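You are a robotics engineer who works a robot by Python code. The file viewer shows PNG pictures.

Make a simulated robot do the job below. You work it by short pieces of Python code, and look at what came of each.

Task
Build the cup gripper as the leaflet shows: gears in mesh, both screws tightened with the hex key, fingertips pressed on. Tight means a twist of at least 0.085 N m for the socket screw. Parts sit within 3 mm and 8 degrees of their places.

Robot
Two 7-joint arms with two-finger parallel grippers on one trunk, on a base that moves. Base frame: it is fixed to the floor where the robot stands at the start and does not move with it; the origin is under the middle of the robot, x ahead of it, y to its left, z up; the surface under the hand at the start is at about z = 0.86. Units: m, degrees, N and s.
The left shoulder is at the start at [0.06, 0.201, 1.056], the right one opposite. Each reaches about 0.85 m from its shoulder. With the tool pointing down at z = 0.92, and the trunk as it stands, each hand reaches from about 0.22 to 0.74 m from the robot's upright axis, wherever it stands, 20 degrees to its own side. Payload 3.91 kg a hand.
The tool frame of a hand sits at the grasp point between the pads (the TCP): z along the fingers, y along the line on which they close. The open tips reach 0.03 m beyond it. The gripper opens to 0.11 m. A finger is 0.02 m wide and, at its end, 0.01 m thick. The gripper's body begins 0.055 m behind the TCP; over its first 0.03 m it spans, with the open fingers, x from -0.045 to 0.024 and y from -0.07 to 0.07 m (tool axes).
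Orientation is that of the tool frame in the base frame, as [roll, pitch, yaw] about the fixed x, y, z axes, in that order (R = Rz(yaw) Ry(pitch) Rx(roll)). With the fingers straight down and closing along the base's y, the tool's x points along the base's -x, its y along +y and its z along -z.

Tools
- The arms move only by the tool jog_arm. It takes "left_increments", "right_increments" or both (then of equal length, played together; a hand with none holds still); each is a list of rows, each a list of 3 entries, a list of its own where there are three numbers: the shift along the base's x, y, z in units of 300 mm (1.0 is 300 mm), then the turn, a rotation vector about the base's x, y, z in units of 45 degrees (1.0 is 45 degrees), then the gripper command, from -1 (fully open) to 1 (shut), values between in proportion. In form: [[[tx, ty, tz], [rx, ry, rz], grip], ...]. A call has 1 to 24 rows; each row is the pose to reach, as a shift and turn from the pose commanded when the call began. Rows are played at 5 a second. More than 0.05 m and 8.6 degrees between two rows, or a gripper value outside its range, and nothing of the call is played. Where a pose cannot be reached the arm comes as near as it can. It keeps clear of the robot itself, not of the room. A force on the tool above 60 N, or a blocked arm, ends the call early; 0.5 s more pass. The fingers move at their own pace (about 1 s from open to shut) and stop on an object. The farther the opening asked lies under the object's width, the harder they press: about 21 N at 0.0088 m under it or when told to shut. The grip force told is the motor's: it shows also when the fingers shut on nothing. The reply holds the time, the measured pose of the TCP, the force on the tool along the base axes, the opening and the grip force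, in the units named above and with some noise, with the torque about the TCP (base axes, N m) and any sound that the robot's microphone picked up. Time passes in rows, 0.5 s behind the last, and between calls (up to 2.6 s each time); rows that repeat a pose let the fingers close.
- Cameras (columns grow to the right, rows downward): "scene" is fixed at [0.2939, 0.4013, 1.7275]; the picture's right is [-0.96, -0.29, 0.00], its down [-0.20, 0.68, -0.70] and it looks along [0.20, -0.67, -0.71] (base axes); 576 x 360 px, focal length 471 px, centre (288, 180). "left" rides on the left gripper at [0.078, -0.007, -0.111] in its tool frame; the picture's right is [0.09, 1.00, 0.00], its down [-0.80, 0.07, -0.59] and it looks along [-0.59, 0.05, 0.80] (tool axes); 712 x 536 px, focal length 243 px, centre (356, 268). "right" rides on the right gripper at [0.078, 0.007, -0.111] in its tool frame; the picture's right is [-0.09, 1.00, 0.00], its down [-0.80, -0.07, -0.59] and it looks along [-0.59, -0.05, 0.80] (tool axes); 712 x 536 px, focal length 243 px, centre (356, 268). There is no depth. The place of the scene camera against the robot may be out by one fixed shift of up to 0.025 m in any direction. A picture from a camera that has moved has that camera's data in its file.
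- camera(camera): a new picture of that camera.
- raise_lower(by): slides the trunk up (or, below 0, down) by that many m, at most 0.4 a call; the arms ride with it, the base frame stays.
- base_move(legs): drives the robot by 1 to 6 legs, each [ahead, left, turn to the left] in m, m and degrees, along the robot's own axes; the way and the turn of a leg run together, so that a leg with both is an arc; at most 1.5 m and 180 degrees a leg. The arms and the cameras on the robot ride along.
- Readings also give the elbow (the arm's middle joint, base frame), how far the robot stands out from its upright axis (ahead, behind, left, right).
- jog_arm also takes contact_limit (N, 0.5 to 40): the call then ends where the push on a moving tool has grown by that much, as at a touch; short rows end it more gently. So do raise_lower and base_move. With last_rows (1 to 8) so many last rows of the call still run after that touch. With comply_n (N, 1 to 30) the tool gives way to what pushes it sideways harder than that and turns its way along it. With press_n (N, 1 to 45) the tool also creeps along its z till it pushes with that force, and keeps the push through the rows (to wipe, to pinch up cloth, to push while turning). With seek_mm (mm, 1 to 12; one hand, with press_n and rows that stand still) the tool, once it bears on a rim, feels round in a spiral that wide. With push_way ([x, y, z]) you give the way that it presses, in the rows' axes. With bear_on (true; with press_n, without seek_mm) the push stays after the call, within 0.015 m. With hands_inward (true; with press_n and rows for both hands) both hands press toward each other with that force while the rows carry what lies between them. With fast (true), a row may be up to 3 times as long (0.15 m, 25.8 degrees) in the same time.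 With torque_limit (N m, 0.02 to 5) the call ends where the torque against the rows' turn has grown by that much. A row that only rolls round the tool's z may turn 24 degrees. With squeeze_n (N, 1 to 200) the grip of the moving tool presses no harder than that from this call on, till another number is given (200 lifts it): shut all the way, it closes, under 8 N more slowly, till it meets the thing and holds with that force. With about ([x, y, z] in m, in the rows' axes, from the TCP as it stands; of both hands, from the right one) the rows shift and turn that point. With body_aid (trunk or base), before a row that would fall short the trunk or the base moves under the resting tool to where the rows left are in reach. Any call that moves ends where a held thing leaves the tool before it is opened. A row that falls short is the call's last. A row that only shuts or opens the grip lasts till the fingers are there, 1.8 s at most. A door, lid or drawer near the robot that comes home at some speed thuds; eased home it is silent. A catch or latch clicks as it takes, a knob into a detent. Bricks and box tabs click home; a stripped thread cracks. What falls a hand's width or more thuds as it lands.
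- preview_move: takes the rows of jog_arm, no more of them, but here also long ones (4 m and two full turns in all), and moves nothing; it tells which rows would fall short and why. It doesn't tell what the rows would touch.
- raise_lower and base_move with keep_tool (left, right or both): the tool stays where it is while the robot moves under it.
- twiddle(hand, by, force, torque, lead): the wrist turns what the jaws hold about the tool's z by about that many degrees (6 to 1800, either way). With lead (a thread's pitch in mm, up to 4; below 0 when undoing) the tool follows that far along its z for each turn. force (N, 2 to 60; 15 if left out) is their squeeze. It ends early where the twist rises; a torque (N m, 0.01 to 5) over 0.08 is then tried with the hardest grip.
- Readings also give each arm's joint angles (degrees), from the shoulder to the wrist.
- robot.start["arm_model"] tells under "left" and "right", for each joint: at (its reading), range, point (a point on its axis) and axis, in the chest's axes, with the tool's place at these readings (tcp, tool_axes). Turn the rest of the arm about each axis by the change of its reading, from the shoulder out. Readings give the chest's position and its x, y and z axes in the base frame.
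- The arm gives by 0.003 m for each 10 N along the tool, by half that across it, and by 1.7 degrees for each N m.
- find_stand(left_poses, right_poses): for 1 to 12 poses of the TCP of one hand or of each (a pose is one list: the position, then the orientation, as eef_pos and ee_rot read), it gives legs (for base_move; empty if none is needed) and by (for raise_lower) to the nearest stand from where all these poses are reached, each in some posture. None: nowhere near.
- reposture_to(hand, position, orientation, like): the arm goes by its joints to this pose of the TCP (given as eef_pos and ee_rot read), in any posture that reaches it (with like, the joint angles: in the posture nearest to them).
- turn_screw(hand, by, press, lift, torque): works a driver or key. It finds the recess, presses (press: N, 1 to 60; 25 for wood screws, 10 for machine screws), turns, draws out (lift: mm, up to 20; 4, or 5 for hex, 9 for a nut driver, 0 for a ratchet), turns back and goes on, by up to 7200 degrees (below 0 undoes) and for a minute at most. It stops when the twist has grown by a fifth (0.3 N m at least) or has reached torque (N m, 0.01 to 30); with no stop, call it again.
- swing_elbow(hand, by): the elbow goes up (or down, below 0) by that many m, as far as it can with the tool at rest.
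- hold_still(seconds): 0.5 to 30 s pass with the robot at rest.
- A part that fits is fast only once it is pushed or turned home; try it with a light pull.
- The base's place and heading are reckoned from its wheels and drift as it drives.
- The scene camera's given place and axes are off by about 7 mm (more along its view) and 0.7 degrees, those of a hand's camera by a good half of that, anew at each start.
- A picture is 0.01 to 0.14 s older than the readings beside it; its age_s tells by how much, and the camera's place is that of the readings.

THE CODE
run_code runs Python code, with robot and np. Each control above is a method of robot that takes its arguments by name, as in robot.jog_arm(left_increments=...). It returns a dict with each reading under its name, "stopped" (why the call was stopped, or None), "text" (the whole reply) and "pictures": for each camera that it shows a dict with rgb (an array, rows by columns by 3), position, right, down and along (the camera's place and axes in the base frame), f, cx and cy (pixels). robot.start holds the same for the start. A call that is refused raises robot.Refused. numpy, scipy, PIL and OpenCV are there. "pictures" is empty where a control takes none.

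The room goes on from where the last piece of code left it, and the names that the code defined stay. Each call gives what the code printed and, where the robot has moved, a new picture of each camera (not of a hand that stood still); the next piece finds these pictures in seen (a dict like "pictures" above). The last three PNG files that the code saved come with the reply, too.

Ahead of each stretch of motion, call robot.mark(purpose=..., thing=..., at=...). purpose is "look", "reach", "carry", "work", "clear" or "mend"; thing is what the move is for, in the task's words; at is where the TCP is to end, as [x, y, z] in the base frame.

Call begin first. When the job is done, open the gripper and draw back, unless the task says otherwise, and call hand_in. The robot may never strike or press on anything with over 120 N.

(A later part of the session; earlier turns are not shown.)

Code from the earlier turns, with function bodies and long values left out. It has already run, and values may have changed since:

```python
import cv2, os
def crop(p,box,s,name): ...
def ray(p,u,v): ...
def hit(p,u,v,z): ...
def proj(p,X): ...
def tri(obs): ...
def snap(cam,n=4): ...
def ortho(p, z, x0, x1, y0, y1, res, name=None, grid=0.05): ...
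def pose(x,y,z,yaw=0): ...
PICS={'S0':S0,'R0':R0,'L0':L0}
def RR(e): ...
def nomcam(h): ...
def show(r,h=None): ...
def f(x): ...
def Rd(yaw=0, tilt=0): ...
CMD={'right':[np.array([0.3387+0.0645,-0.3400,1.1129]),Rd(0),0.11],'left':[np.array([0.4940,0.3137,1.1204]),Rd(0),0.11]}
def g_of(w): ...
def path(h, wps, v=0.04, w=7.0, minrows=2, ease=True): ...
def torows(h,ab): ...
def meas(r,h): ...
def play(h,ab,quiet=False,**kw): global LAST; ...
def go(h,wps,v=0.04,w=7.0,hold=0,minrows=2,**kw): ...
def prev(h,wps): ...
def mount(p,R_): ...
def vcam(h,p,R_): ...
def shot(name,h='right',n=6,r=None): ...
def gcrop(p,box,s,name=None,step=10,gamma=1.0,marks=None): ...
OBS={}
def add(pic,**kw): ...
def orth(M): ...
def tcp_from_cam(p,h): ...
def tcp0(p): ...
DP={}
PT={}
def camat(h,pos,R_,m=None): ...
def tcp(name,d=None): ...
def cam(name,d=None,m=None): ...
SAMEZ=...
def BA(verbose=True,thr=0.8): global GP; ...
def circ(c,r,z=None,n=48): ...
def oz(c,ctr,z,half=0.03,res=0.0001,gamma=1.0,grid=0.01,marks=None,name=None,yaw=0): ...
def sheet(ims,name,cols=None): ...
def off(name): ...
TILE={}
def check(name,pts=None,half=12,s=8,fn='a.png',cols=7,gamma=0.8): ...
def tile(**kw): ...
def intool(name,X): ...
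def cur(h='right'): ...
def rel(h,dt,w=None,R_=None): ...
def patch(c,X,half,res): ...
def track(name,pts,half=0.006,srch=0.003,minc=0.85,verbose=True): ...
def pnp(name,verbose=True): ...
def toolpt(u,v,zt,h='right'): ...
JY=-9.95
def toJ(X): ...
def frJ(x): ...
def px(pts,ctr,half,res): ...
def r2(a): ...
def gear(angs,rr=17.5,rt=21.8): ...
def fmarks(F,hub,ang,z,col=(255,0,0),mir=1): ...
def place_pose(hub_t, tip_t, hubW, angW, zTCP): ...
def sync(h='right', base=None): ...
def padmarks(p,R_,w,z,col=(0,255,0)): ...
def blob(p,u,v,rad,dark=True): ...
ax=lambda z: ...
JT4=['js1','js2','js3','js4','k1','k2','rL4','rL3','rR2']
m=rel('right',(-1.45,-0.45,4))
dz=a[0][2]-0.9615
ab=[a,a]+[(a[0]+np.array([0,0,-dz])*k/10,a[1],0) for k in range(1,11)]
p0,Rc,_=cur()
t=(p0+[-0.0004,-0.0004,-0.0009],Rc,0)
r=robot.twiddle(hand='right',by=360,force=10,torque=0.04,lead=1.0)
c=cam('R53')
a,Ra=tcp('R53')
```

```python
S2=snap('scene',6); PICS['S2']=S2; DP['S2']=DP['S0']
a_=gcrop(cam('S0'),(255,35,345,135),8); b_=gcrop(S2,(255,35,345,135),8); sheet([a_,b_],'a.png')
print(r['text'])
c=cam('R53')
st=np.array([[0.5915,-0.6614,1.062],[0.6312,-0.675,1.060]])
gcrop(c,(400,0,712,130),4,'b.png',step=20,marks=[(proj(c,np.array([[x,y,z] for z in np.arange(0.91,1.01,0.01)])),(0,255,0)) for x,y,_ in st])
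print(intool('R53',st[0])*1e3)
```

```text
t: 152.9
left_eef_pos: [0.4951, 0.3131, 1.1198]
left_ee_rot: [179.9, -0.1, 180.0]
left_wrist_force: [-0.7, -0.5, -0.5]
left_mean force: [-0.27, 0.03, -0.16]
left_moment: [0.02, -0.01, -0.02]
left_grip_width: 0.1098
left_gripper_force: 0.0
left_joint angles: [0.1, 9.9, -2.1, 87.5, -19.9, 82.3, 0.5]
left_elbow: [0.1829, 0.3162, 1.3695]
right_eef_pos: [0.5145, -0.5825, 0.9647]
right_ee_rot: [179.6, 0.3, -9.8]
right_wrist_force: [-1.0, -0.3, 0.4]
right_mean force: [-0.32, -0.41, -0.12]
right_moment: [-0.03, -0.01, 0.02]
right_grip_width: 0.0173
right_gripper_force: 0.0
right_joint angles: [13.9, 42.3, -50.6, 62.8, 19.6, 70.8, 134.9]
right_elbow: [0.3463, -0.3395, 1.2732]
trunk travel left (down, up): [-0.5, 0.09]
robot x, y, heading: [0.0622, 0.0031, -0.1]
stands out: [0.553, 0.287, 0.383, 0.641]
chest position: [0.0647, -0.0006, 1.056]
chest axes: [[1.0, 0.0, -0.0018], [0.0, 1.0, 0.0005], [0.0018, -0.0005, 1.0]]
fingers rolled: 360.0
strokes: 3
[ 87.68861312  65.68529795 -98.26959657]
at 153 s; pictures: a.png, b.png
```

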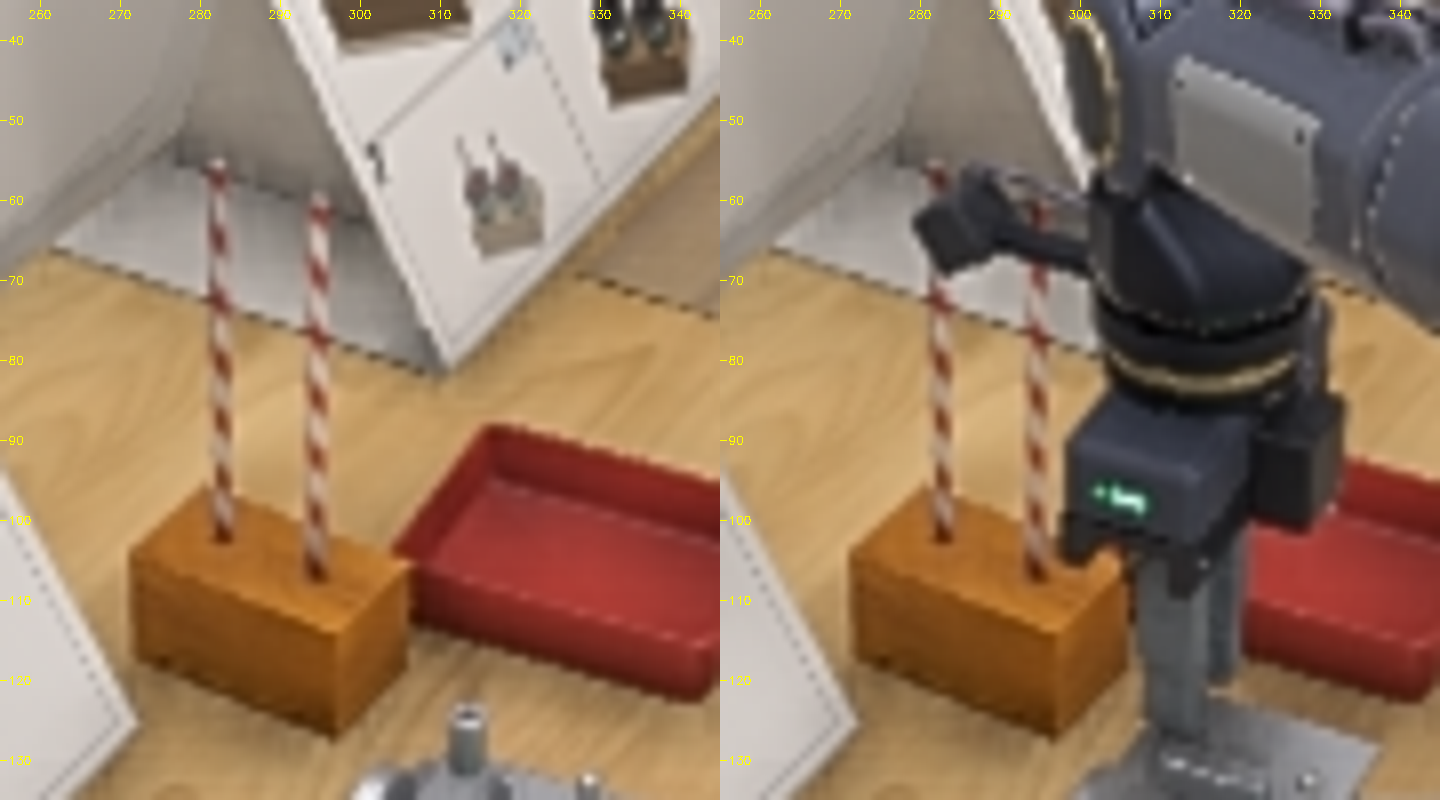

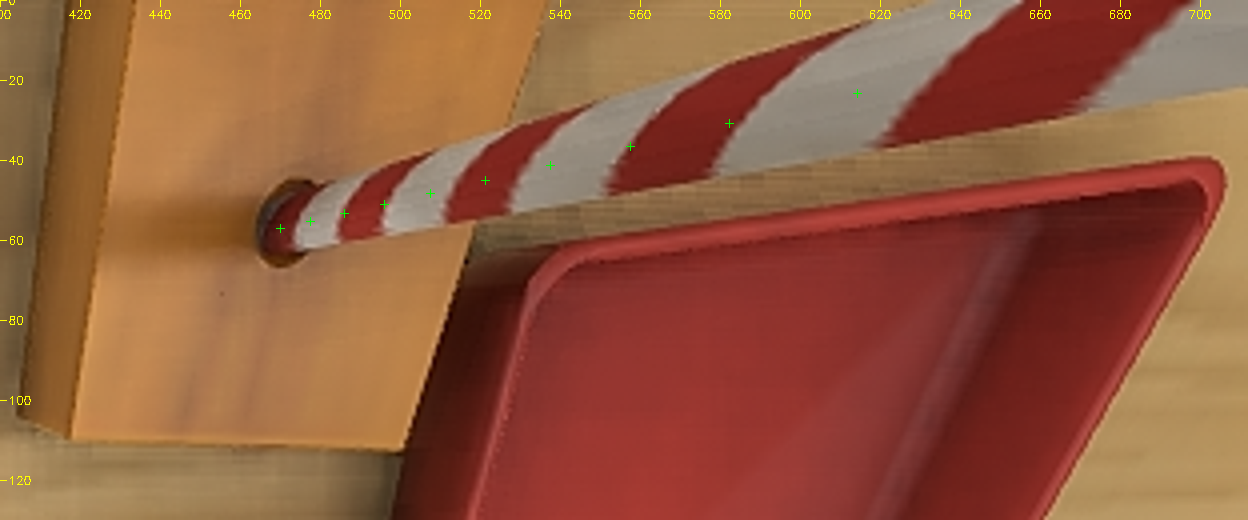

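```python
CMD['right']=[np.array([0.5142,-0.5831,0.9631]),Rd(JY-180),0.0173]
YAW=JY-180
def stroke(y_from,y_to,dz,dxy=(0,0),sq=9,wopen=0.018,quiet=True):
    global YAW
    p0=CMD['right'][0].copy(); ab=[]
    n=int(np.ceil(abs(y_from-YAW)/23.5))
    p1=p0+[dxy[0],dxy[1],-dz]
    if n:
        ab+=[(p1,Rd(YAW+np.sign(y_from-YAW)*5),wopen)]
        y0=YAW+np.sign(y_from-YAW)*5
        ab+=[(p1,Rd(y),wopen) for y in np.linspace(y0,y_from,n+1)[1:]]
    ab+=[(p1,Rd(y_from),0)]
    n=int(np.ceil(abs(y_from-y_to)/23.5))
    ab+=[(p1,Rd(y),0) for y in np.linspace(y_from,y_to,n+1)[1:]]
    ab+=[(p1,Rd(y_to),wopen)]
    assert len(ab)<=24,len(ab)
    r=play('right',ab,squeeze_n=sq,quiet=quiet); YAW=y_to
    return r
def headz(name,post,uv):
    # height at which the pixel's ray passes the post's axis
    o,d=ray(cam(name),*uv); P_=PT[post]; t=((P_[:2]-o[:2])@d[:2])/(d[:2]@d[:2]); X=o+t*d
    return X[2],(X[:2]-P_[:2])*1e3
print(headz('R53','oR',(362.9,239.6)))
r=stroke(55,-150,0.0004,dxy=(-0.0002,0),quiet=False)
p=shot('R54'); track('R54',JT4,half=0.005); pnp('R54')
c=cam('R54'); print(intool('R54',PT['oR'])*1e3)
gcrop(c,(335,205,395,255),20,'a.png',gamma=0.7,step=5,marks=[(proj(c,circ(PT['oR'],0.005,z)),col,'c') for z,col in ((0.937,(255,0,0)),(0.934,(0,255,0)))])
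```

```text
(np.float64(0.9372247893273938), array([-0.09806634, -0.45544026]))
right t 159.1 pos [ 0.5137 -0.582   0.9625] rot [1.799e+02 1.000e-01 3.000e+01] F [0.3, -0.8, -0.4] M [0.02, -0.02, -0.04] w 0.018 gf 0.1 q [17.7, 39.4, -41.4, 63.4, 12.5, 69.1, 98.7]
  >> ["right joints allow a turn about the tool's z of: [90.0, -290.0]"]
   meas-cmd mm [-0.3  1.1 -0.2] deg [-0.14  0.04  0.  ] rows 23
R54 tracked ['k1', 'k2']
R54 dp [1.41 0.2  0.03] [ 0.01 -0.06 -0.04] rms 0.1 {} | tcp [ 0.515  -0.5813  0.9627] off [0.98 1.76 0.02] [-0.15 -0.06 -0.09]
[-0.58185933  0.39014363 38.46465   ]
at 159 s; pictures: scene, right, a.png
```

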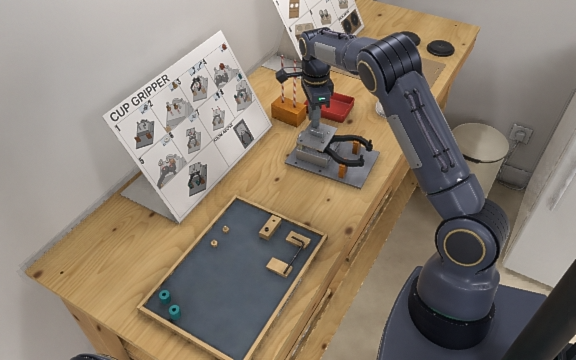

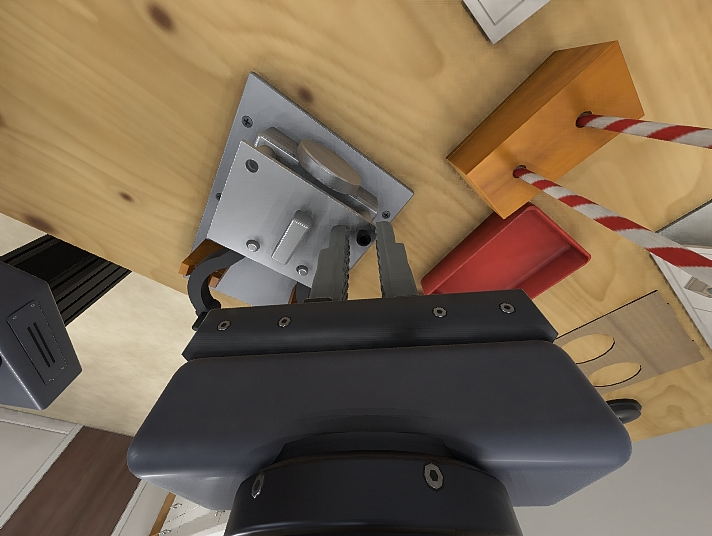

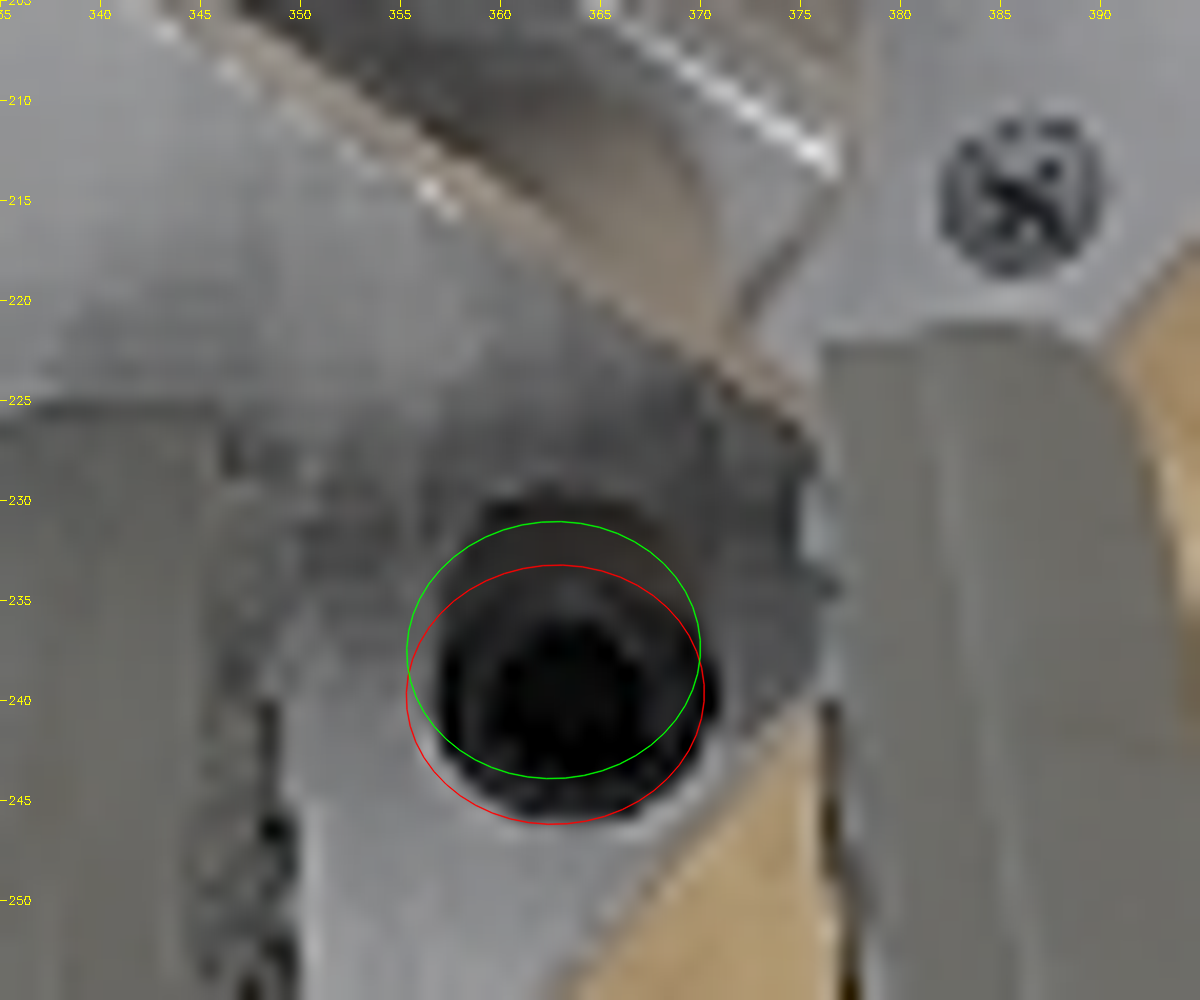

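```python
PT['CL']=np.r_[PT['oL'][:2],0.928]
for nm in ['R46','R50','R51','R52']:
    OBS[(nm,'CL')]=blob(cam(nm),*proj(cam(nm),PT['CL']),7)
print(np.array([hit(cam(nm),*OBS[(nm,'CL')],0.928) for nm in ['R46','R50','R51','R52']]))
PT['CL']=np.mean([hit(cam(nm),*OBS[(nm,'CL')],0.928) for nm in ['R46','R50','R51','R52']],0)
check('R53',['js2','js4','CL','pL','pR','k1','k2','jFL'],fn='a.png',cols=8); T53=dict(TILE)
check('R54',['js1','js2','js4','CL','pL','pR','k1','k2'],fn='b.png',cols=8); T54=dict(TILE)
```

```text
[[ 0.52964382 -0.50481325  0.928     ]
 [ 0.52848857 -0.50303204  0.928     ]
 [ 0.52840732 -0.50326288  0.928     ]
 [ 0.52841342 -0.50321907  0.928     ]]
at 159 s; pictures: a.png, b.png
```

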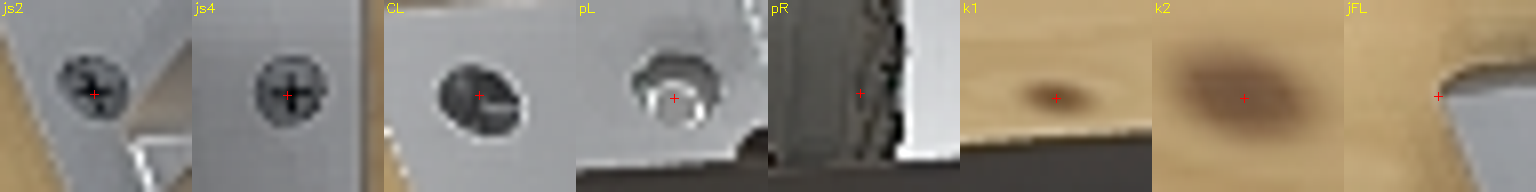

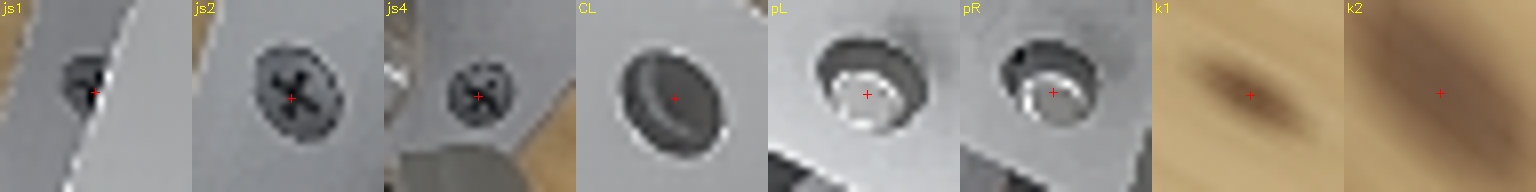

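```python
import time
TILE.clear();TILE.update(T53); tile(js2=(93,88),js4=(291,91),CL=(479,100),pL=(676,102))
TILE.clear();TILE.update(T54); tile(js2=(298,92),js4=(480,94),CL=(673,103),pL=(865,99),pR=(1055,99))
OBS.pop(('R46','CL'));OBS.pop(('R46','rL4'),None)
SAMEZ.append(['H1','H2','H3','H4','h1'])
t0=time.time(); BA(verbose=False); print(time.time()-t0)
for n in ['pL','pR','oL','oR','sh','CL','js2','js4','k1','s2','t1','t2','kb1','kb2']: print(n,np.round(PT[n],4),np.round(toJ(PT[n]),1))
for nm in ['R52','R53','R54']: pnp(nm)
print(headz('R52','oR',(362.0,238.6)),headz('R53','oR',(362.9,239.6)),headz('R54','oR',(363.7,240.2)))
print(tri([(cam('R53'),362.9,239.6),(cam('R52'),362.0,238.6)]))
```

```text
right mount mm [ 4.92 -2.45 -5.56] deg [ 0.36 -0.36  0.47] sd [0.21 0.14 0.84] [0.03 0.05 0.03]
left mount mm [-4.85 -1.08  2.95] deg [-0.3  -0.11 -0.08] sd [1.58 1.24 1.79] [0.17 0.18 0.13]
GP [ 9.8   0.51 29.24  0.43] cost 180.0457820370489
25.587466955184937
pL [ 0.4723 -0.5143  0.9306] [-9.000e-01  1.990e+01  9.306e+02]
pR [ 0.4655 -0.5537  0.9305] [-8.000e-01 -2.010e+01  9.305e+02]
oL [ 0.5281 -0.5035  0.9244] [ 52.2  40.1 924.4]
oR [ 0.5141 -0.5822  0.9243] [ 52.  -39.8 924.3]
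sh [ 0.4973 -0.5591  0.9211] [ 31.5 -20.  921.1]
CL [ 0.5278 -0.5032  0.9282] [ 51.9  40.3 928.2]
js2 [ 0.5345 -0.4782  0.8689] [ 54.1  66.1 868.9]
js4 [ 0.5119 -0.6086  0.8689] [ 54.4 -66.3 868.9]
k1 [ 0.4236 -0.383   0.859 ] [-71.5 140.7 859. ]
s2 [ 0.5347 -0.2314  0.8888] [ 11.7 309.2 888.8]
t1 [0.6461 0.0128 0.8894] [ 79.2 569.  889.4]
t2 [ 0.6808 -0.0122  0.8897] [117.7 550.4 889.7]
kb1 [ 0.5015 -0.1699  0.8754] [-31.7 364.  875.4]
kb2 [ 0.5072 -0.143   0.8754] [-30.7 391.6 875.4]
R52 dp [-0.01  0.45 -0.48] [ 0.   -0.01 -0.03] rms 0.1 {} | tcp [ 0.515  -0.5827  0.9652] off [ 0.4  -0.04  3.67] [-0.1   0.19 -0.25]
R53 dp [-0.48  0.11 -0.19] [ 0.02  0.03 -0.01] rms 0.09 {} | tcp [ 0.5148 -0.5819  0.9638] off [ 0.55  1.15 -0.3 ] [ 0.1   0.05 -0.06]
R54 dp [ 0.43  0.14 -0.05] [ 0.02 -0.02  0.02] rms 0.2 {} | tcp [ 0.514  -0.5814  0.9626] off [-0.    1.69 -0.06] [-0.15 -0.01 -0.03]
(np.float64(0.9395002431423911), array([-0.09589475, -0.3957371 ])) (np.float64(0.9370527345659893), array([-0.05057053, -0.2360118 ])) (np.float64(0.9370574969777522), array([ 0.17308647, -0.3286609 ]))
(array([ 0.51469085, -0.58266082,  0.93825067]), [[0.1, -0.0], [0.1, -0.0]])
at 159 s; pictures: none, as the robot has not moved
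```

```python
JT5=['js2','js4','CL','pL','pR','k1','k2']
def headuv(name,ref,uvref,half=7):
    # follow the head by its dark outline
    g=lambda n: cv2.resize(PICS[n]['rgb'].astype(np.float32).mean(2),None,fx=5,fy=5,interpolation=cv2.INTER_CUBIC)
    A_,B_=g(ref),g(name); u,v=int(uvref[0]*5),int((uvref[1]-1)*5); h=(half+2)*5
    T=A_[v-h:v+h,u-h:u+h]; I_=B_[v-h-20:v+h+20,u-h-20:u+h+20]
    m=cv2.matchTemplate(I_,T,cv2.TM_CCOEFF_NORMED); i,j=np.unravel_index(m.argmax(),m.shape)
    return np.array(uvref)+np.array([j-20,i-20])/5,m.max()
for nm in ['R55','R56']:
    r=stroke(60,-150,0.00055,quiet=False)
    p=shot(nm); track(nm,JT5,half=0.005); pnp(nm)
    uv,sc=headuv(nm,'R54',(363.7,240.2)); print(nm,uv,sc,headz(nm,'oR',uv))
sheet([gcrop(cam(n),(345,220,385,255),14,gamma=0.6,step=5) for n in ['R54','R55','R56']],'a.png')
```

```text
right t 164.8 pos [ 0.5134 -0.5811  0.9635] rot [179.6   0.2  29.9] F [-0.5, -0.2, 0.8] M [0.01, 0.0, -0.01] w 0.0185 gf 0.2 q [17.5, 39.2, -41.2, 63.7, 11.9, 68.8, 99.1]
  >> ["right joints allow a turn about the tool's z of: [90.0, -290.0]"]
   meas-cmd mm [-0.6  2.   1.4] deg [-0.45 -0.03 -0.1 ] rows 21
R55 tracked ['js2', 'js4', 'CL', 'pL', 'pR', 'k1', 'k2']
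R55 dp [ 0.41 -0.33 -0.23] [0.03 0.   0.03] rms 0.19 {} | tcp [ 0.5141 -0.5804  0.9632] off [0.09 2.66 1.01] [-0.49  0.04 -0.08]
R55 [364.7 239.8] 0.97709054 (np.float64(0.9363962178983772), array([ 0.18076854, -0.33073892]))
right t 170.9 pos [ 0.5152 -0.5804  0.9614] rot [179.7   0.2  30.1] F [-0.4, 0.6, 0.1] M [0.01, -0.04, -0.02] w 0.0175 gf 0.1 q [18.0, 39.3, -40.7, 63.4, 11.8, 69.0, 98.9]
  >> ["right joints allow a turn about the tool's z of: [90.0, -290.0]"]
   meas-cmd mm [ 1.2  2.7 -0.2] deg [-0.36  0.02  0.1 ] rows 21
R56 tracked ['js2', 'js4', 'CL', 'pL', 'pR', 'k1', 'k2']
R56 dp [-0.36 -1.24  0.41] [0.01 0.03 0.06] rms 0.23 {} | tcp [ 0.514  -0.5817  0.962 ] off [0.02 1.36 0.45] [-0.27  0.06  0.17]
R56 [363.1 239.6] 0.969632 (np.float64(0.9359646681869533), array([ 0.15191287, -0.28758191]))
at 171 s; pictures: scene, a.png
```

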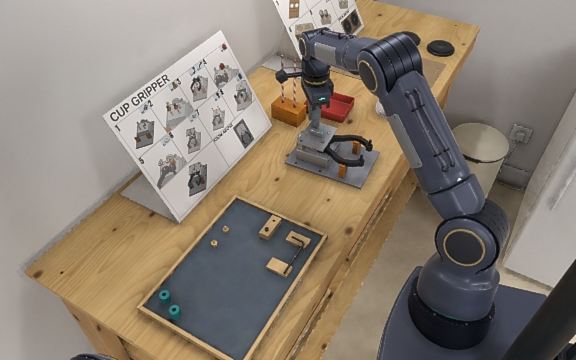

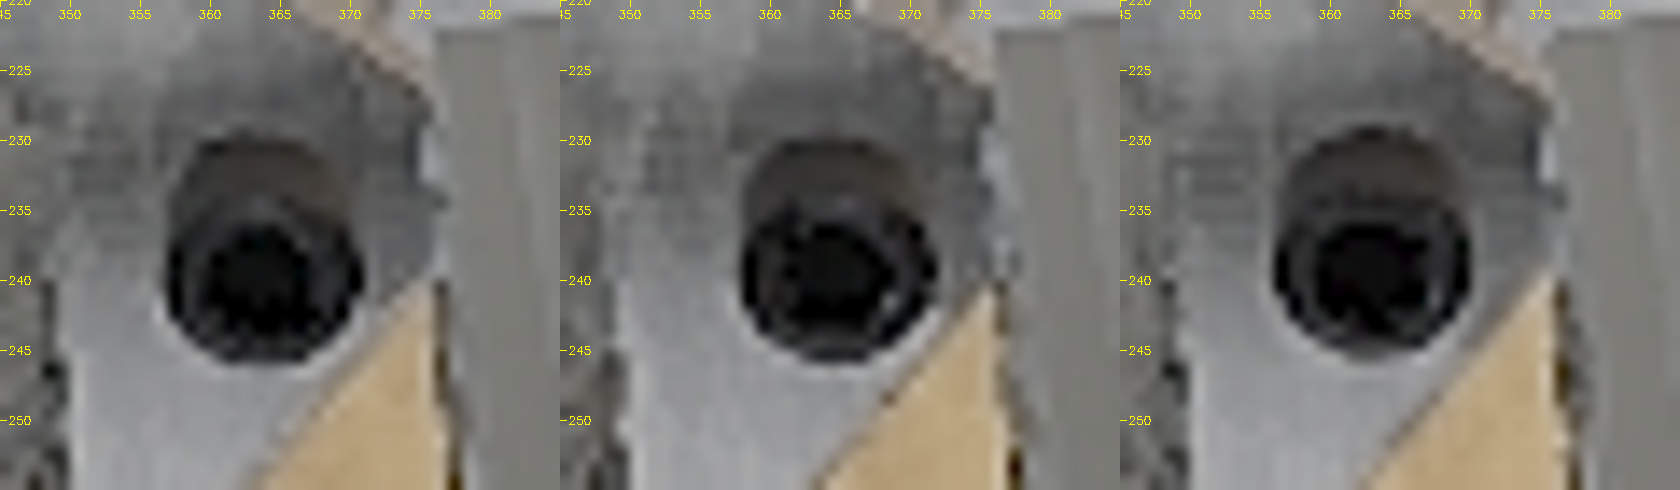

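```python
for nm in ['R57','R58']:
    r=stroke(60,-150,0.0004,quiet=False)
    p=shot(nm); track(nm,JT5,half=0.005); pnp(nm)
    uv,sc=headuv(nm,'R54',(363.7,240.2)); print(nm,uv,sc,headz(nm,'oR',uv))
c=cam('R58')
gcrop(c,(345,220,385,255),25,'a.png',gamma=0.6,step=5,marks=[(proj(c,circ(PT['oR'],0.005,z)),col,'c') for z,col in ((0.9282,(255,0,0)),(0.9337,(0,255,0)))])
```

```text
right t 176.9 pos [ 0.5148 -0.5813  0.9624] rot [1.799e+02 1.000e-01 3.000e+01] F [-0.4, -0.4, 0.3] M [0.03, -0.03, 0.01] w 0.0184 gf 0.0 q [18.2, 39.4, -40.4, 63.2, 11.7, 69.1, 99.2]
  >> ["right joints allow a turn about the tool's z of: [90.0, -290.0]"]
   meas-cmd mm [0.8 1.8 1.2] deg [-0.14  0.04  0.  ] rows 21
R57 tracked ['js2', 'js4', 'CL', 'pL', 'pR', 'k1', 'k2']
R57 dp [-0.26 -0.69 -0.28] [-0.04  0.02  0.01] rms 0.23 {} | tcp [ 0.5146 -0.5818  0.9623] off [0.63 1.3  1.08] [-0.18  0.05  0.  ]
R57 [362.7 239.6] 0.9725724 (np.float64(0.9352512687232255), array([ 0.1654331, -0.3196768]))
right t 182.6 pos [ 0.5139 -0.5798  0.9615] rot [ 1.798e+02 -1.000e-01  3.000e+01] F [-0.6, 0.0, 0.9] M [-0.01, -0.01, 0.01] w 0.0179 gf 0.1 q [18.2, 39.1, -40.2, 63.7, 11.7, 68.7, 99.1]
  >> ["right joints allow a turn about the tool's z of: [90.0, -300.0]"]
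   meas-cmd mm [-0.1  3.3  0.7] deg [-0.12 -0.19 -0.  ] rows 21
R58 tracked ['js2', 'js4', 'CL', 'pL', 'pR', 'k1', 'k2']
R58 dp [ 0.65 -0.91 -0.47] [-0.02 -0.02 -0.01] rms 0.21 {} | tcp [ 0.5144 -0.5808  0.9618] off [0.37 2.31 1.05] [-0.09 -0.23 -0.05]
R58 [364.3 240.2] 0.96434 (np.float64(0.9350812216102723), array([ 0.20447838, -0.38254293]))
at 183 s; pictures: scene, a.png
```

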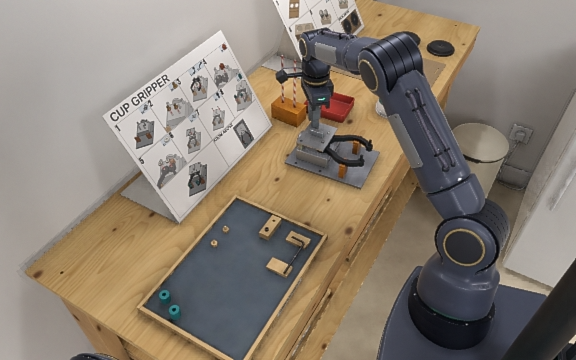

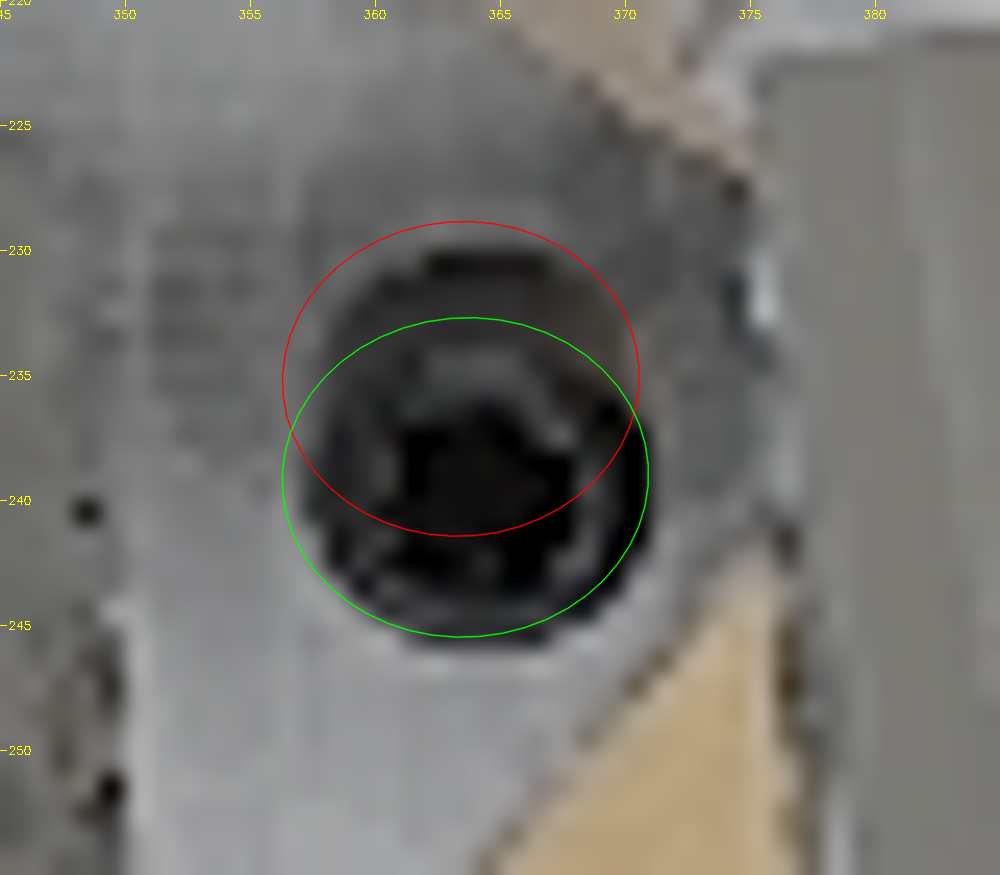

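```python
p0,Rc,_=cur()
RS=Rd(-45); gS=np.r_[PT['s2'][:2],0.9155]
robot.mark(purpose='reach',thing='socket screw',at=gS.tolist())
tg=gS+[-0.0003,-0.0006,0.009]
wps=[(p0+[0,0,0.02],Rc,0.019),((0.516,-0.54,0.995),Rd(-135),0.019),((0.532,-0.27,0.965),Rd(-52),0.019),(tg+[0,0,0.02],RS,0.019)]
ab=path('right',wps,v=0.04,w=7.8); ab=ab[:-1]+[(tg+[0,0,z],RS,0.019) for z in (0.016,0.008,0.003,0.0005,0,0,0)]
r=play('right',ab,squeeze_n=200)
p=shot('R59'); track('R59',['kb2','kb1','t1','t2','bk1','bk2','bk3','k1','k2','js1','js2']); pnp('R59')
c=cam('R59')
gcrop(c,(335,205,395,255),20,'a.png',gamma=0.7,step=5,marks=[(proj(c,circ(PT['s2'],0.005)),(255,0,0),'c')])
print(intool('R59',PT['s2'])*1e3)
```

```text
right t 187.9 pos [ 0.5347 -0.2316  0.9234] rot [-179.9    0.2  134.9] F [0.4, -0.6, -1.1] M [0.01, 0.0, -0.02] w 0.0186 gf 0.0 q [-13.4, 32.5, -18.3, 100.7, -14.1, 47.9, 52.4]
  >> ["right joints allow a turn about the tool's z of: [180.0, -250.0]"]
   meas-cmd mm [ 0.3  0.4 -1.1] deg [-0.21 -0.07 -0.1 ] rows 23
R59 tracked ['kb2', 'kb1', 'k1', 'js1']
R59 dp [-0.04  0.8   0.38] [0.   0.01 0.05] rms 0.12 {} | tcp [ 0.5346 -0.2304  0.9242] off [ 0.22  1.65 -0.26] [-0.21 -0.08 -0.09]
[-0.6736605  -0.62643172 35.45915019]
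at 188 s; pictures: scene, right, a.png
```

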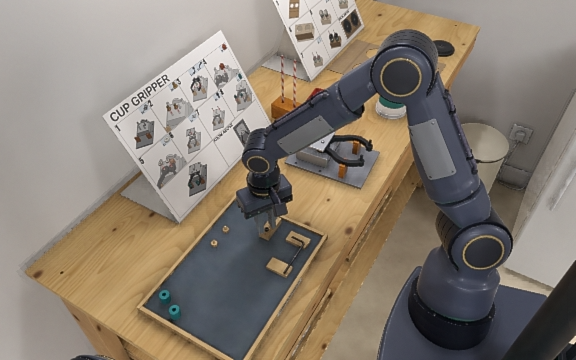

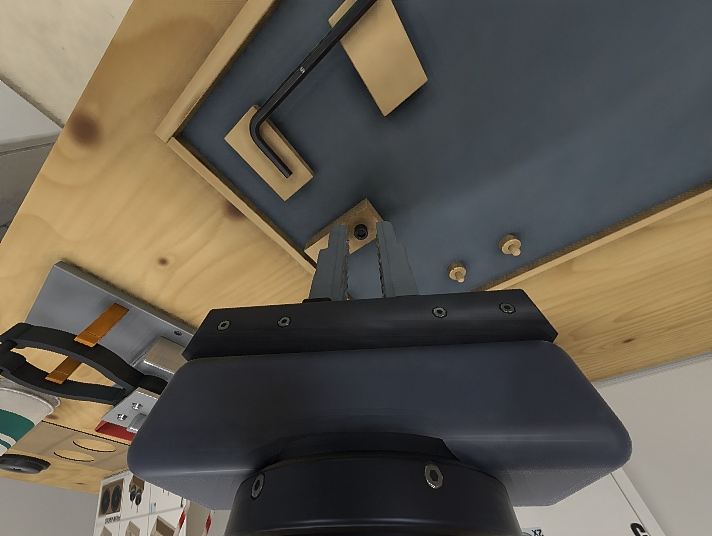

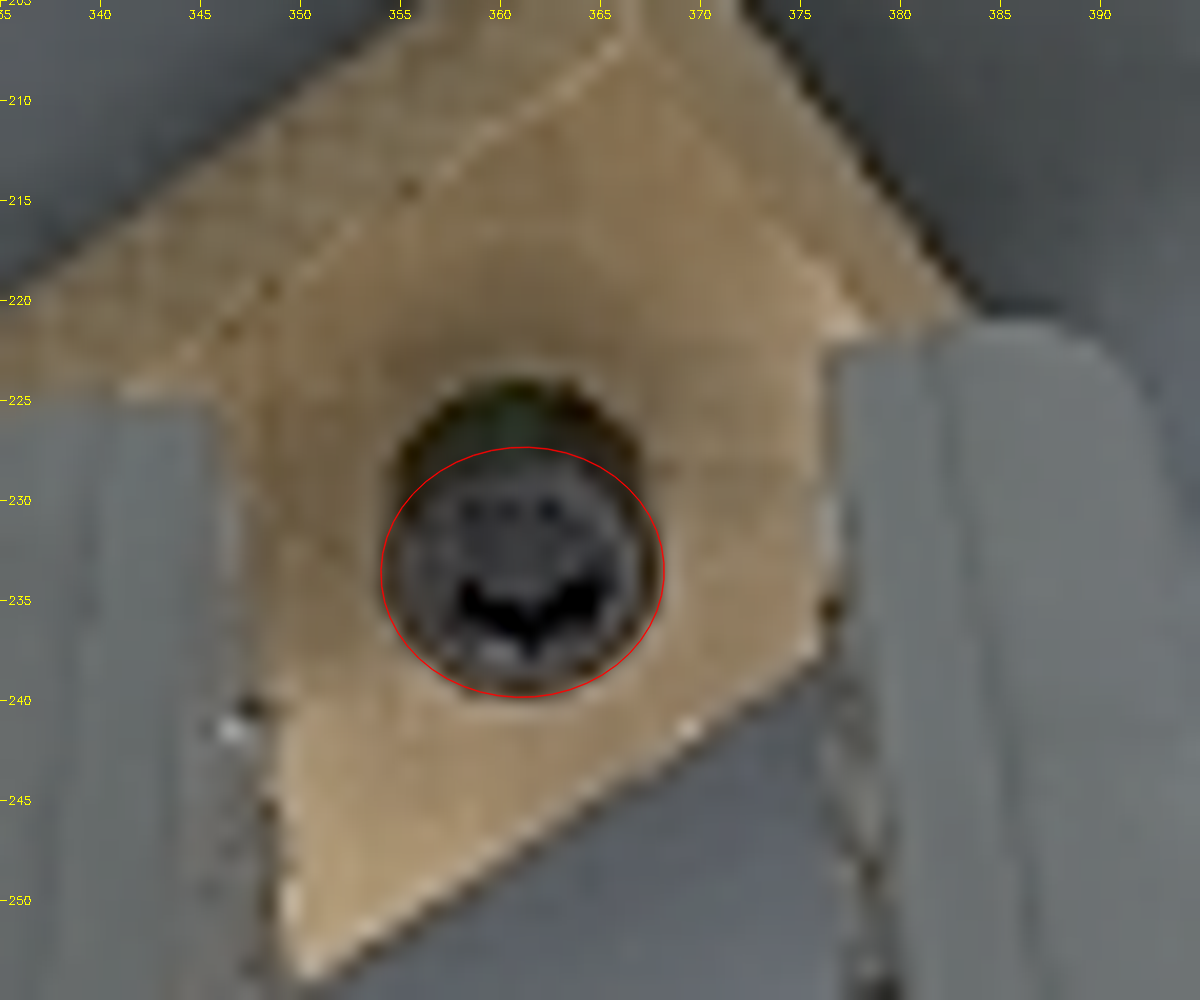

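```python
m=rel('right',(-0.55,-0.45,3.0)); t=rel('right',(-0.55,-0.45,8.9))
r=play('right',[m]+[(t[0]+[0,0,z],t[1],t[2]) for z in (0.003,0.001,0,0,0)]+[(t[0],t[1],0)])
p=shot('R60'); track('R60',['kb2','kb1','t2','bk1','k1','k2','js1','js2']); pnp('R60')
c=cam('R60'); a,Ra=tcp('R60'); zh=(a[2]-0.8888)*1000
gcrop(c,(335,215,395,265),20,'a.png',gamma=0.7,step=5,marks=[(proj(c,circ(ax(zh),0.005)),(255,0,0),'c')]); print(zh,intool('R60',PT['s2'])*1e3)
```

```text
right t 189.8 pos [ 0.5349 -0.2328  0.9154] rot [-179.9    0.2  134.9] F [0.1, -0.8, 0.4] M [0.01, -0.02, -0.01] w 0.0087 gf 21.2 q [-12.9, 33.4, -18.4, 101.0, -14.1, 46.6, 52.2]
  >> ["right joints allow a turn about the tool's z of: [180.0, -250.0]"]
   meas-cmd mm [ 0.5 -0.1 -0.2] deg [-0.21 -0.07 -0.1 ] rows 7
R60 tracked ['kb2', 'kb1', 'k1', 'js1']
R60 dp [ 0.19  0.99 -0.29] [ 0.07 -0.02 -0.02] rms 0.11 {} | tcp [ 0.5346 -0.2317  0.9161] off [0.15 0.99 0.51] [-0.15 -0.09 -0.09]
27.30967040171617 [ 0.25046109  0.30510335 27.32101519]
at 190 s; pictures: scene, right, a.png
```

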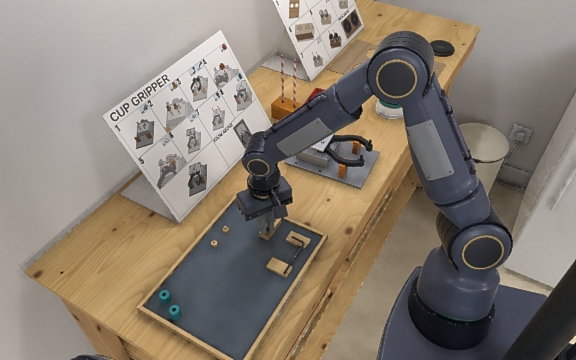

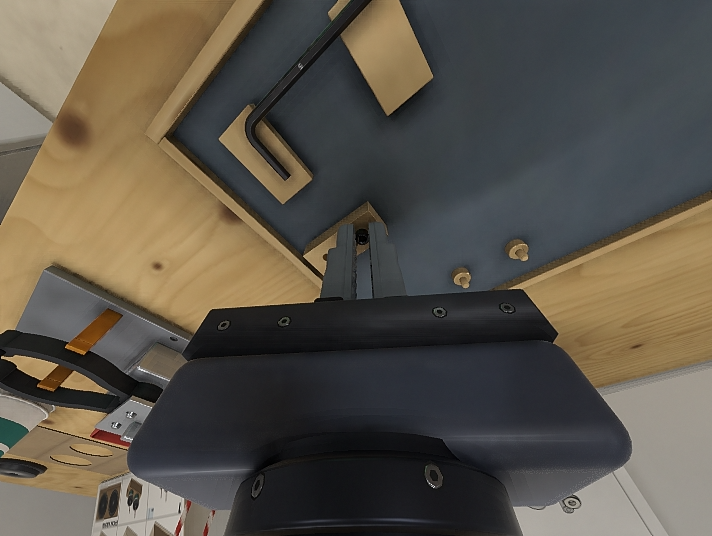

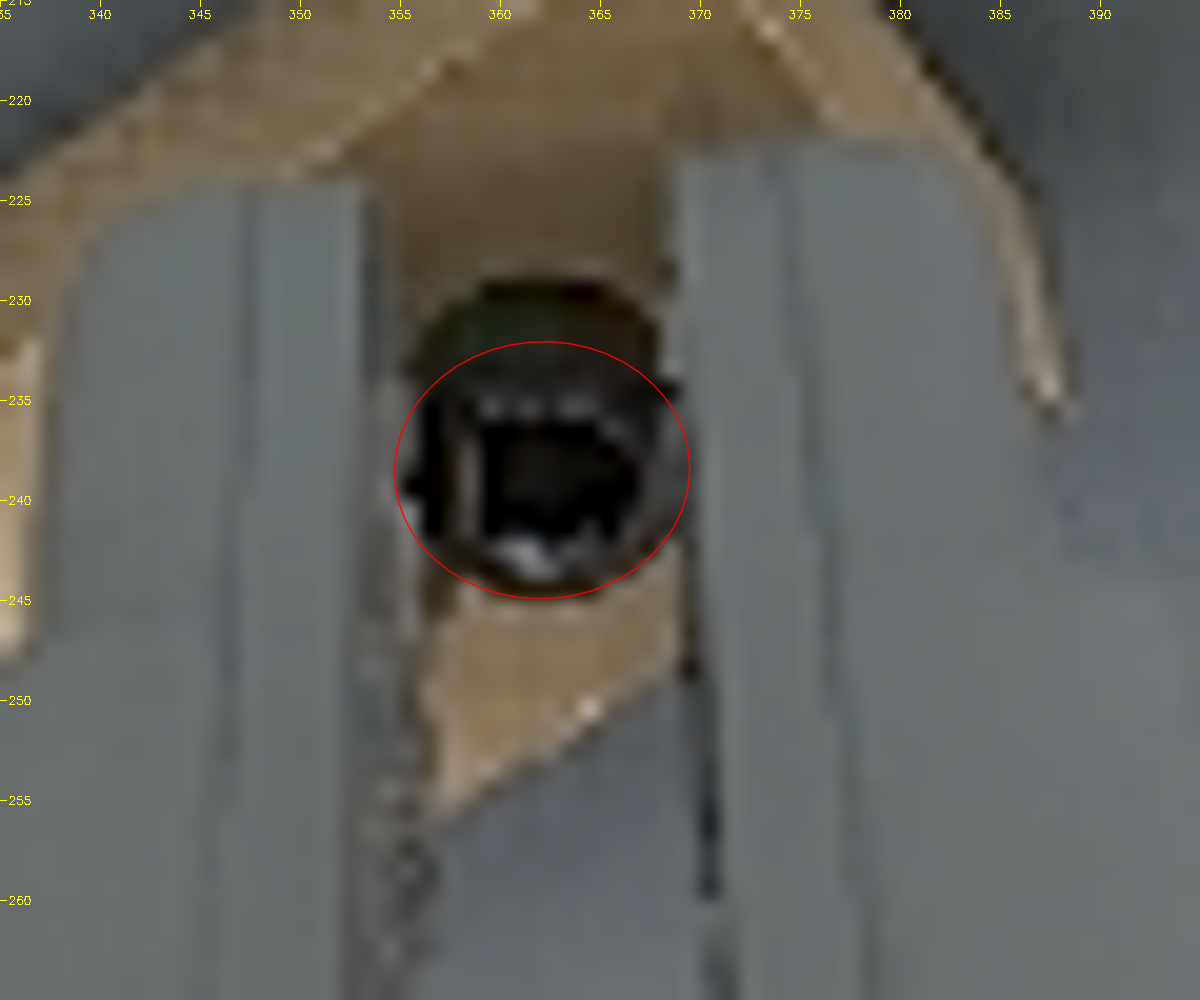

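```python
R60_=Rd(60); tg=np.r_[PT['oL'][:2],0.9737]-np.array([0.0003,0.0005,0.0])
robot.mark(purpose='carry',thing='socket screw',at=[tg[0],tg[1],0.965])
p0,Rc,_=cur()
ab=[(p0+[0,0,z],Rc,0) for z in (0.003,0.009,0.018)]
sv=CMD['right']; CMD['right']=[ab[-1][0],Rc,0]
ab2=path('right',[(p0+[0,-0.01,0.045],Rd(-40),0),((0.531,-0.40,0.995),Rd(30),0),(tg+[0,0.005,0.018],R60_,0)],v=0.04,w=7.8); CMD['right']=sv
ab3=[(tg+[0,y,z],R60_,0) for y,z in ((0.001,0.01),(0,0.004),(0,0.001),(0,0),(0,0),(0,0))]
r=play('right',ab+ab2[:-1]+ab3)
p=shot('R61')
track('R61',['js1','js2','js3','js4','k1','k2','pL','pR','rL4','rR2'],half=0.005); pnp('R61')
c=cam('R61'); a,Ra=tcp('R61')
print(intool('R61',PT['oL'])*1e3,intool('R61',PT['CL'])*1e3)
gcrop(c,(335,205,395,255),20,'a.png',gamma=0.7,step=5,marks=[(proj(c,circ(ax(43),0.003)),(0,255,0),'c'),(proj(c,circ(PT['CL'],0.0036)),(255,255,0),'c')])
check('R61',['js1','js2','js3','js4','pL','pR','k1','k2'],fn='b.png',cols=8)
```

```text
right t 194.7 pos [ 0.5277 -0.5024  0.972 ] rot [ 179.8    0.  -120.3] F [-0.7, 0.3, 0.2] M [-0.01, 0.02, 0.02] w 0.0087 gf 21.0 q [29.6, 29.4, -2.0, 74.6, -17.6, 66.5, -85.3]
  >> ["right joints allow a turn about the tool's z of: [300.0, -100.0]"]
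   meas-cmd mm [-0.1  1.6 -1.7] deg [ 0.1   0.17 -0.3 ] rows 24
R61 tracked ['js4', 'k1']
R61 dp [ 0.38 -0.05  0.9 ] [0.02 0.01 0.08] rms 0.21 {} | tcp [ 0.5282 -0.5028  0.9731] off [ 0.45  1.13 -0.64] [ 0.09  0.17 -0.19]
[ 0.61289079 -0.35619058 48.70187473] [ 5.17533094e-01 -3.59389779e-02  4.48564490e+01]
at 195 s; pictures: scene, right, a.png, b.png
```

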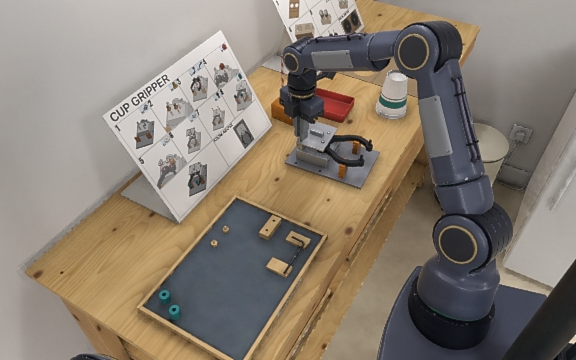

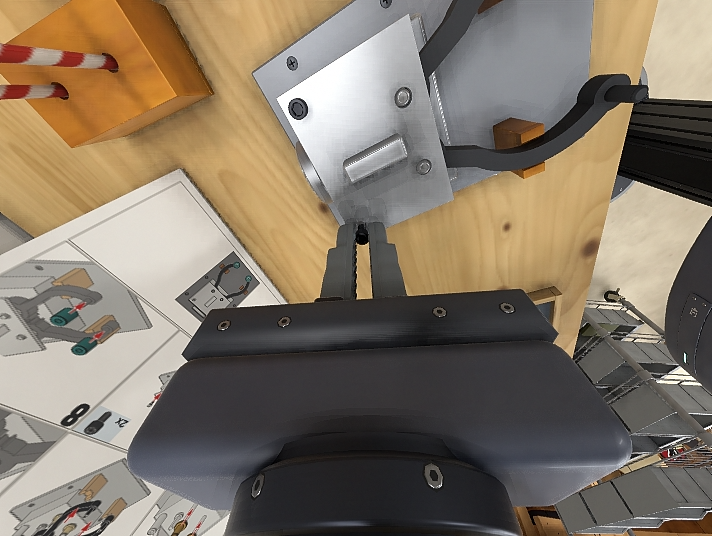

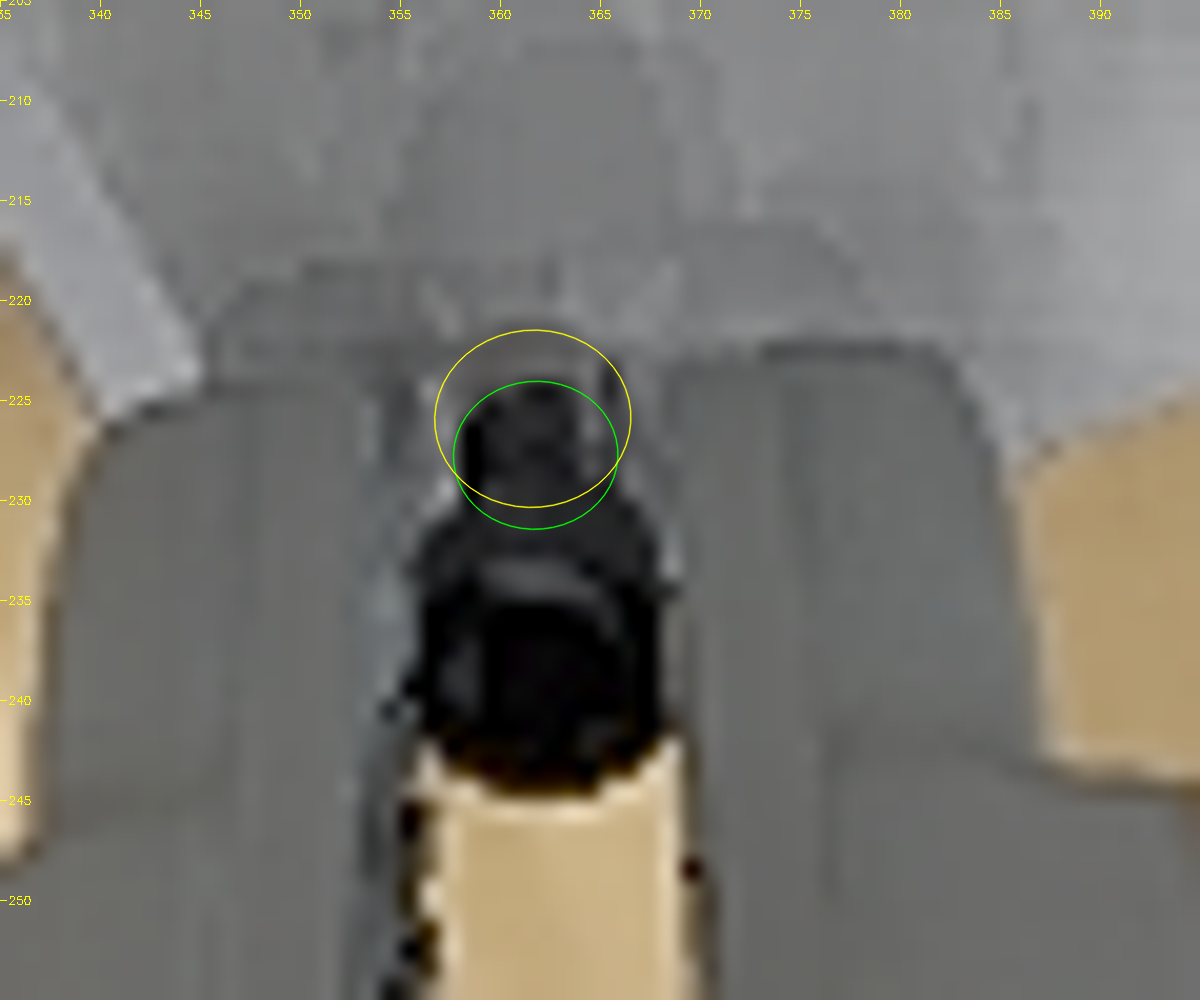

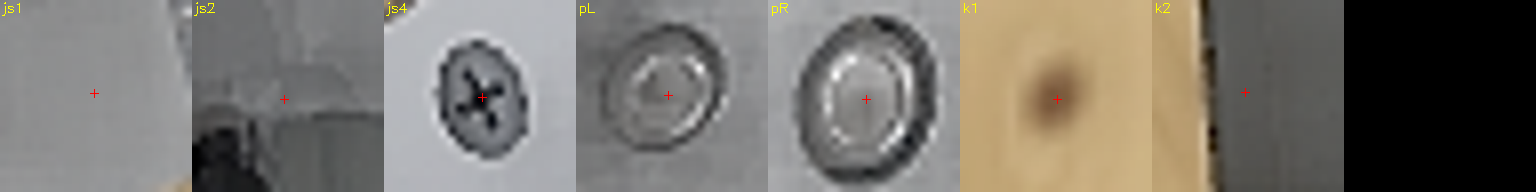

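```python
add('R61',pL=tuple(proj(c,PT['pL'])+[-0.2,0.1]),pR=tuple(proj(c,PT['pR'])+[-0.1,0.0]))
a=rel('right',(0.45,-0.15,0.5)); dz=a[0][2]-0.9625
ab=[a]+[(a[0]+np.array([0,0,-dz])*k/10,a[1],0) for k in range(1,11)]
r=play('right',ab,contact_limit=4)
p=shot('R62'); track('R62',['js4','k1','pL','pR'],half=0.005); pnp('R62')
c=cam('R62'); a,Ra=tcp('R62')
print(intool('R62',PT['oL'])*1e3)
gcrop(c,(335,205,395,255),20,'a.png',gamma=0.7,step=5,marks=[(proj(c,circ(PT['CL'],0.0036)),(255,255,0),'c')])
```

```text
right t 197.6 pos [ 0.5277 -0.5039  0.9645] rot [ 1.797e+02  1.000e-01 -1.203e+02] F [-0.3, 1.5, -0.1] M [0.02, -0.02, -0.01] w 0.0087 gf 21.1 q [30.0, 30.1, -2.0, 74.9, -17.5, 65.4, -85.5]
STOPPED: stopped in row 11 (right hand): the force on the tool changed by as much as was asked; the commanded pose now lies on the row's line, as far along as the tool got
  >> ["right joints allow a turn about the tool's z of: [300.0, -100.0]", "stopped in row 11 (right hand): the force on the tool changed by as much as was asked; the commanded pose now lies on the row's line, as far along as the tool got"]
   meas-cmd mm [0.  0.5 2. ] deg [ 0.24  0.21 -0.3 ] rows 11
R62 tracked ['js4', 'k1', 'pR']
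R62 dp [ 0.03 -0.64  0.37] [-0.02 -0.    0.07] rms 0.11 {} | tcp [ 0.5283 -0.5038  0.9653] off [0.61 0.64 2.81] [ 0.18  0.19 -0.2 ]
[-0.12463188  0.1700932  40.94911377]
at 198 s; pictures: scene, right, a.png
```

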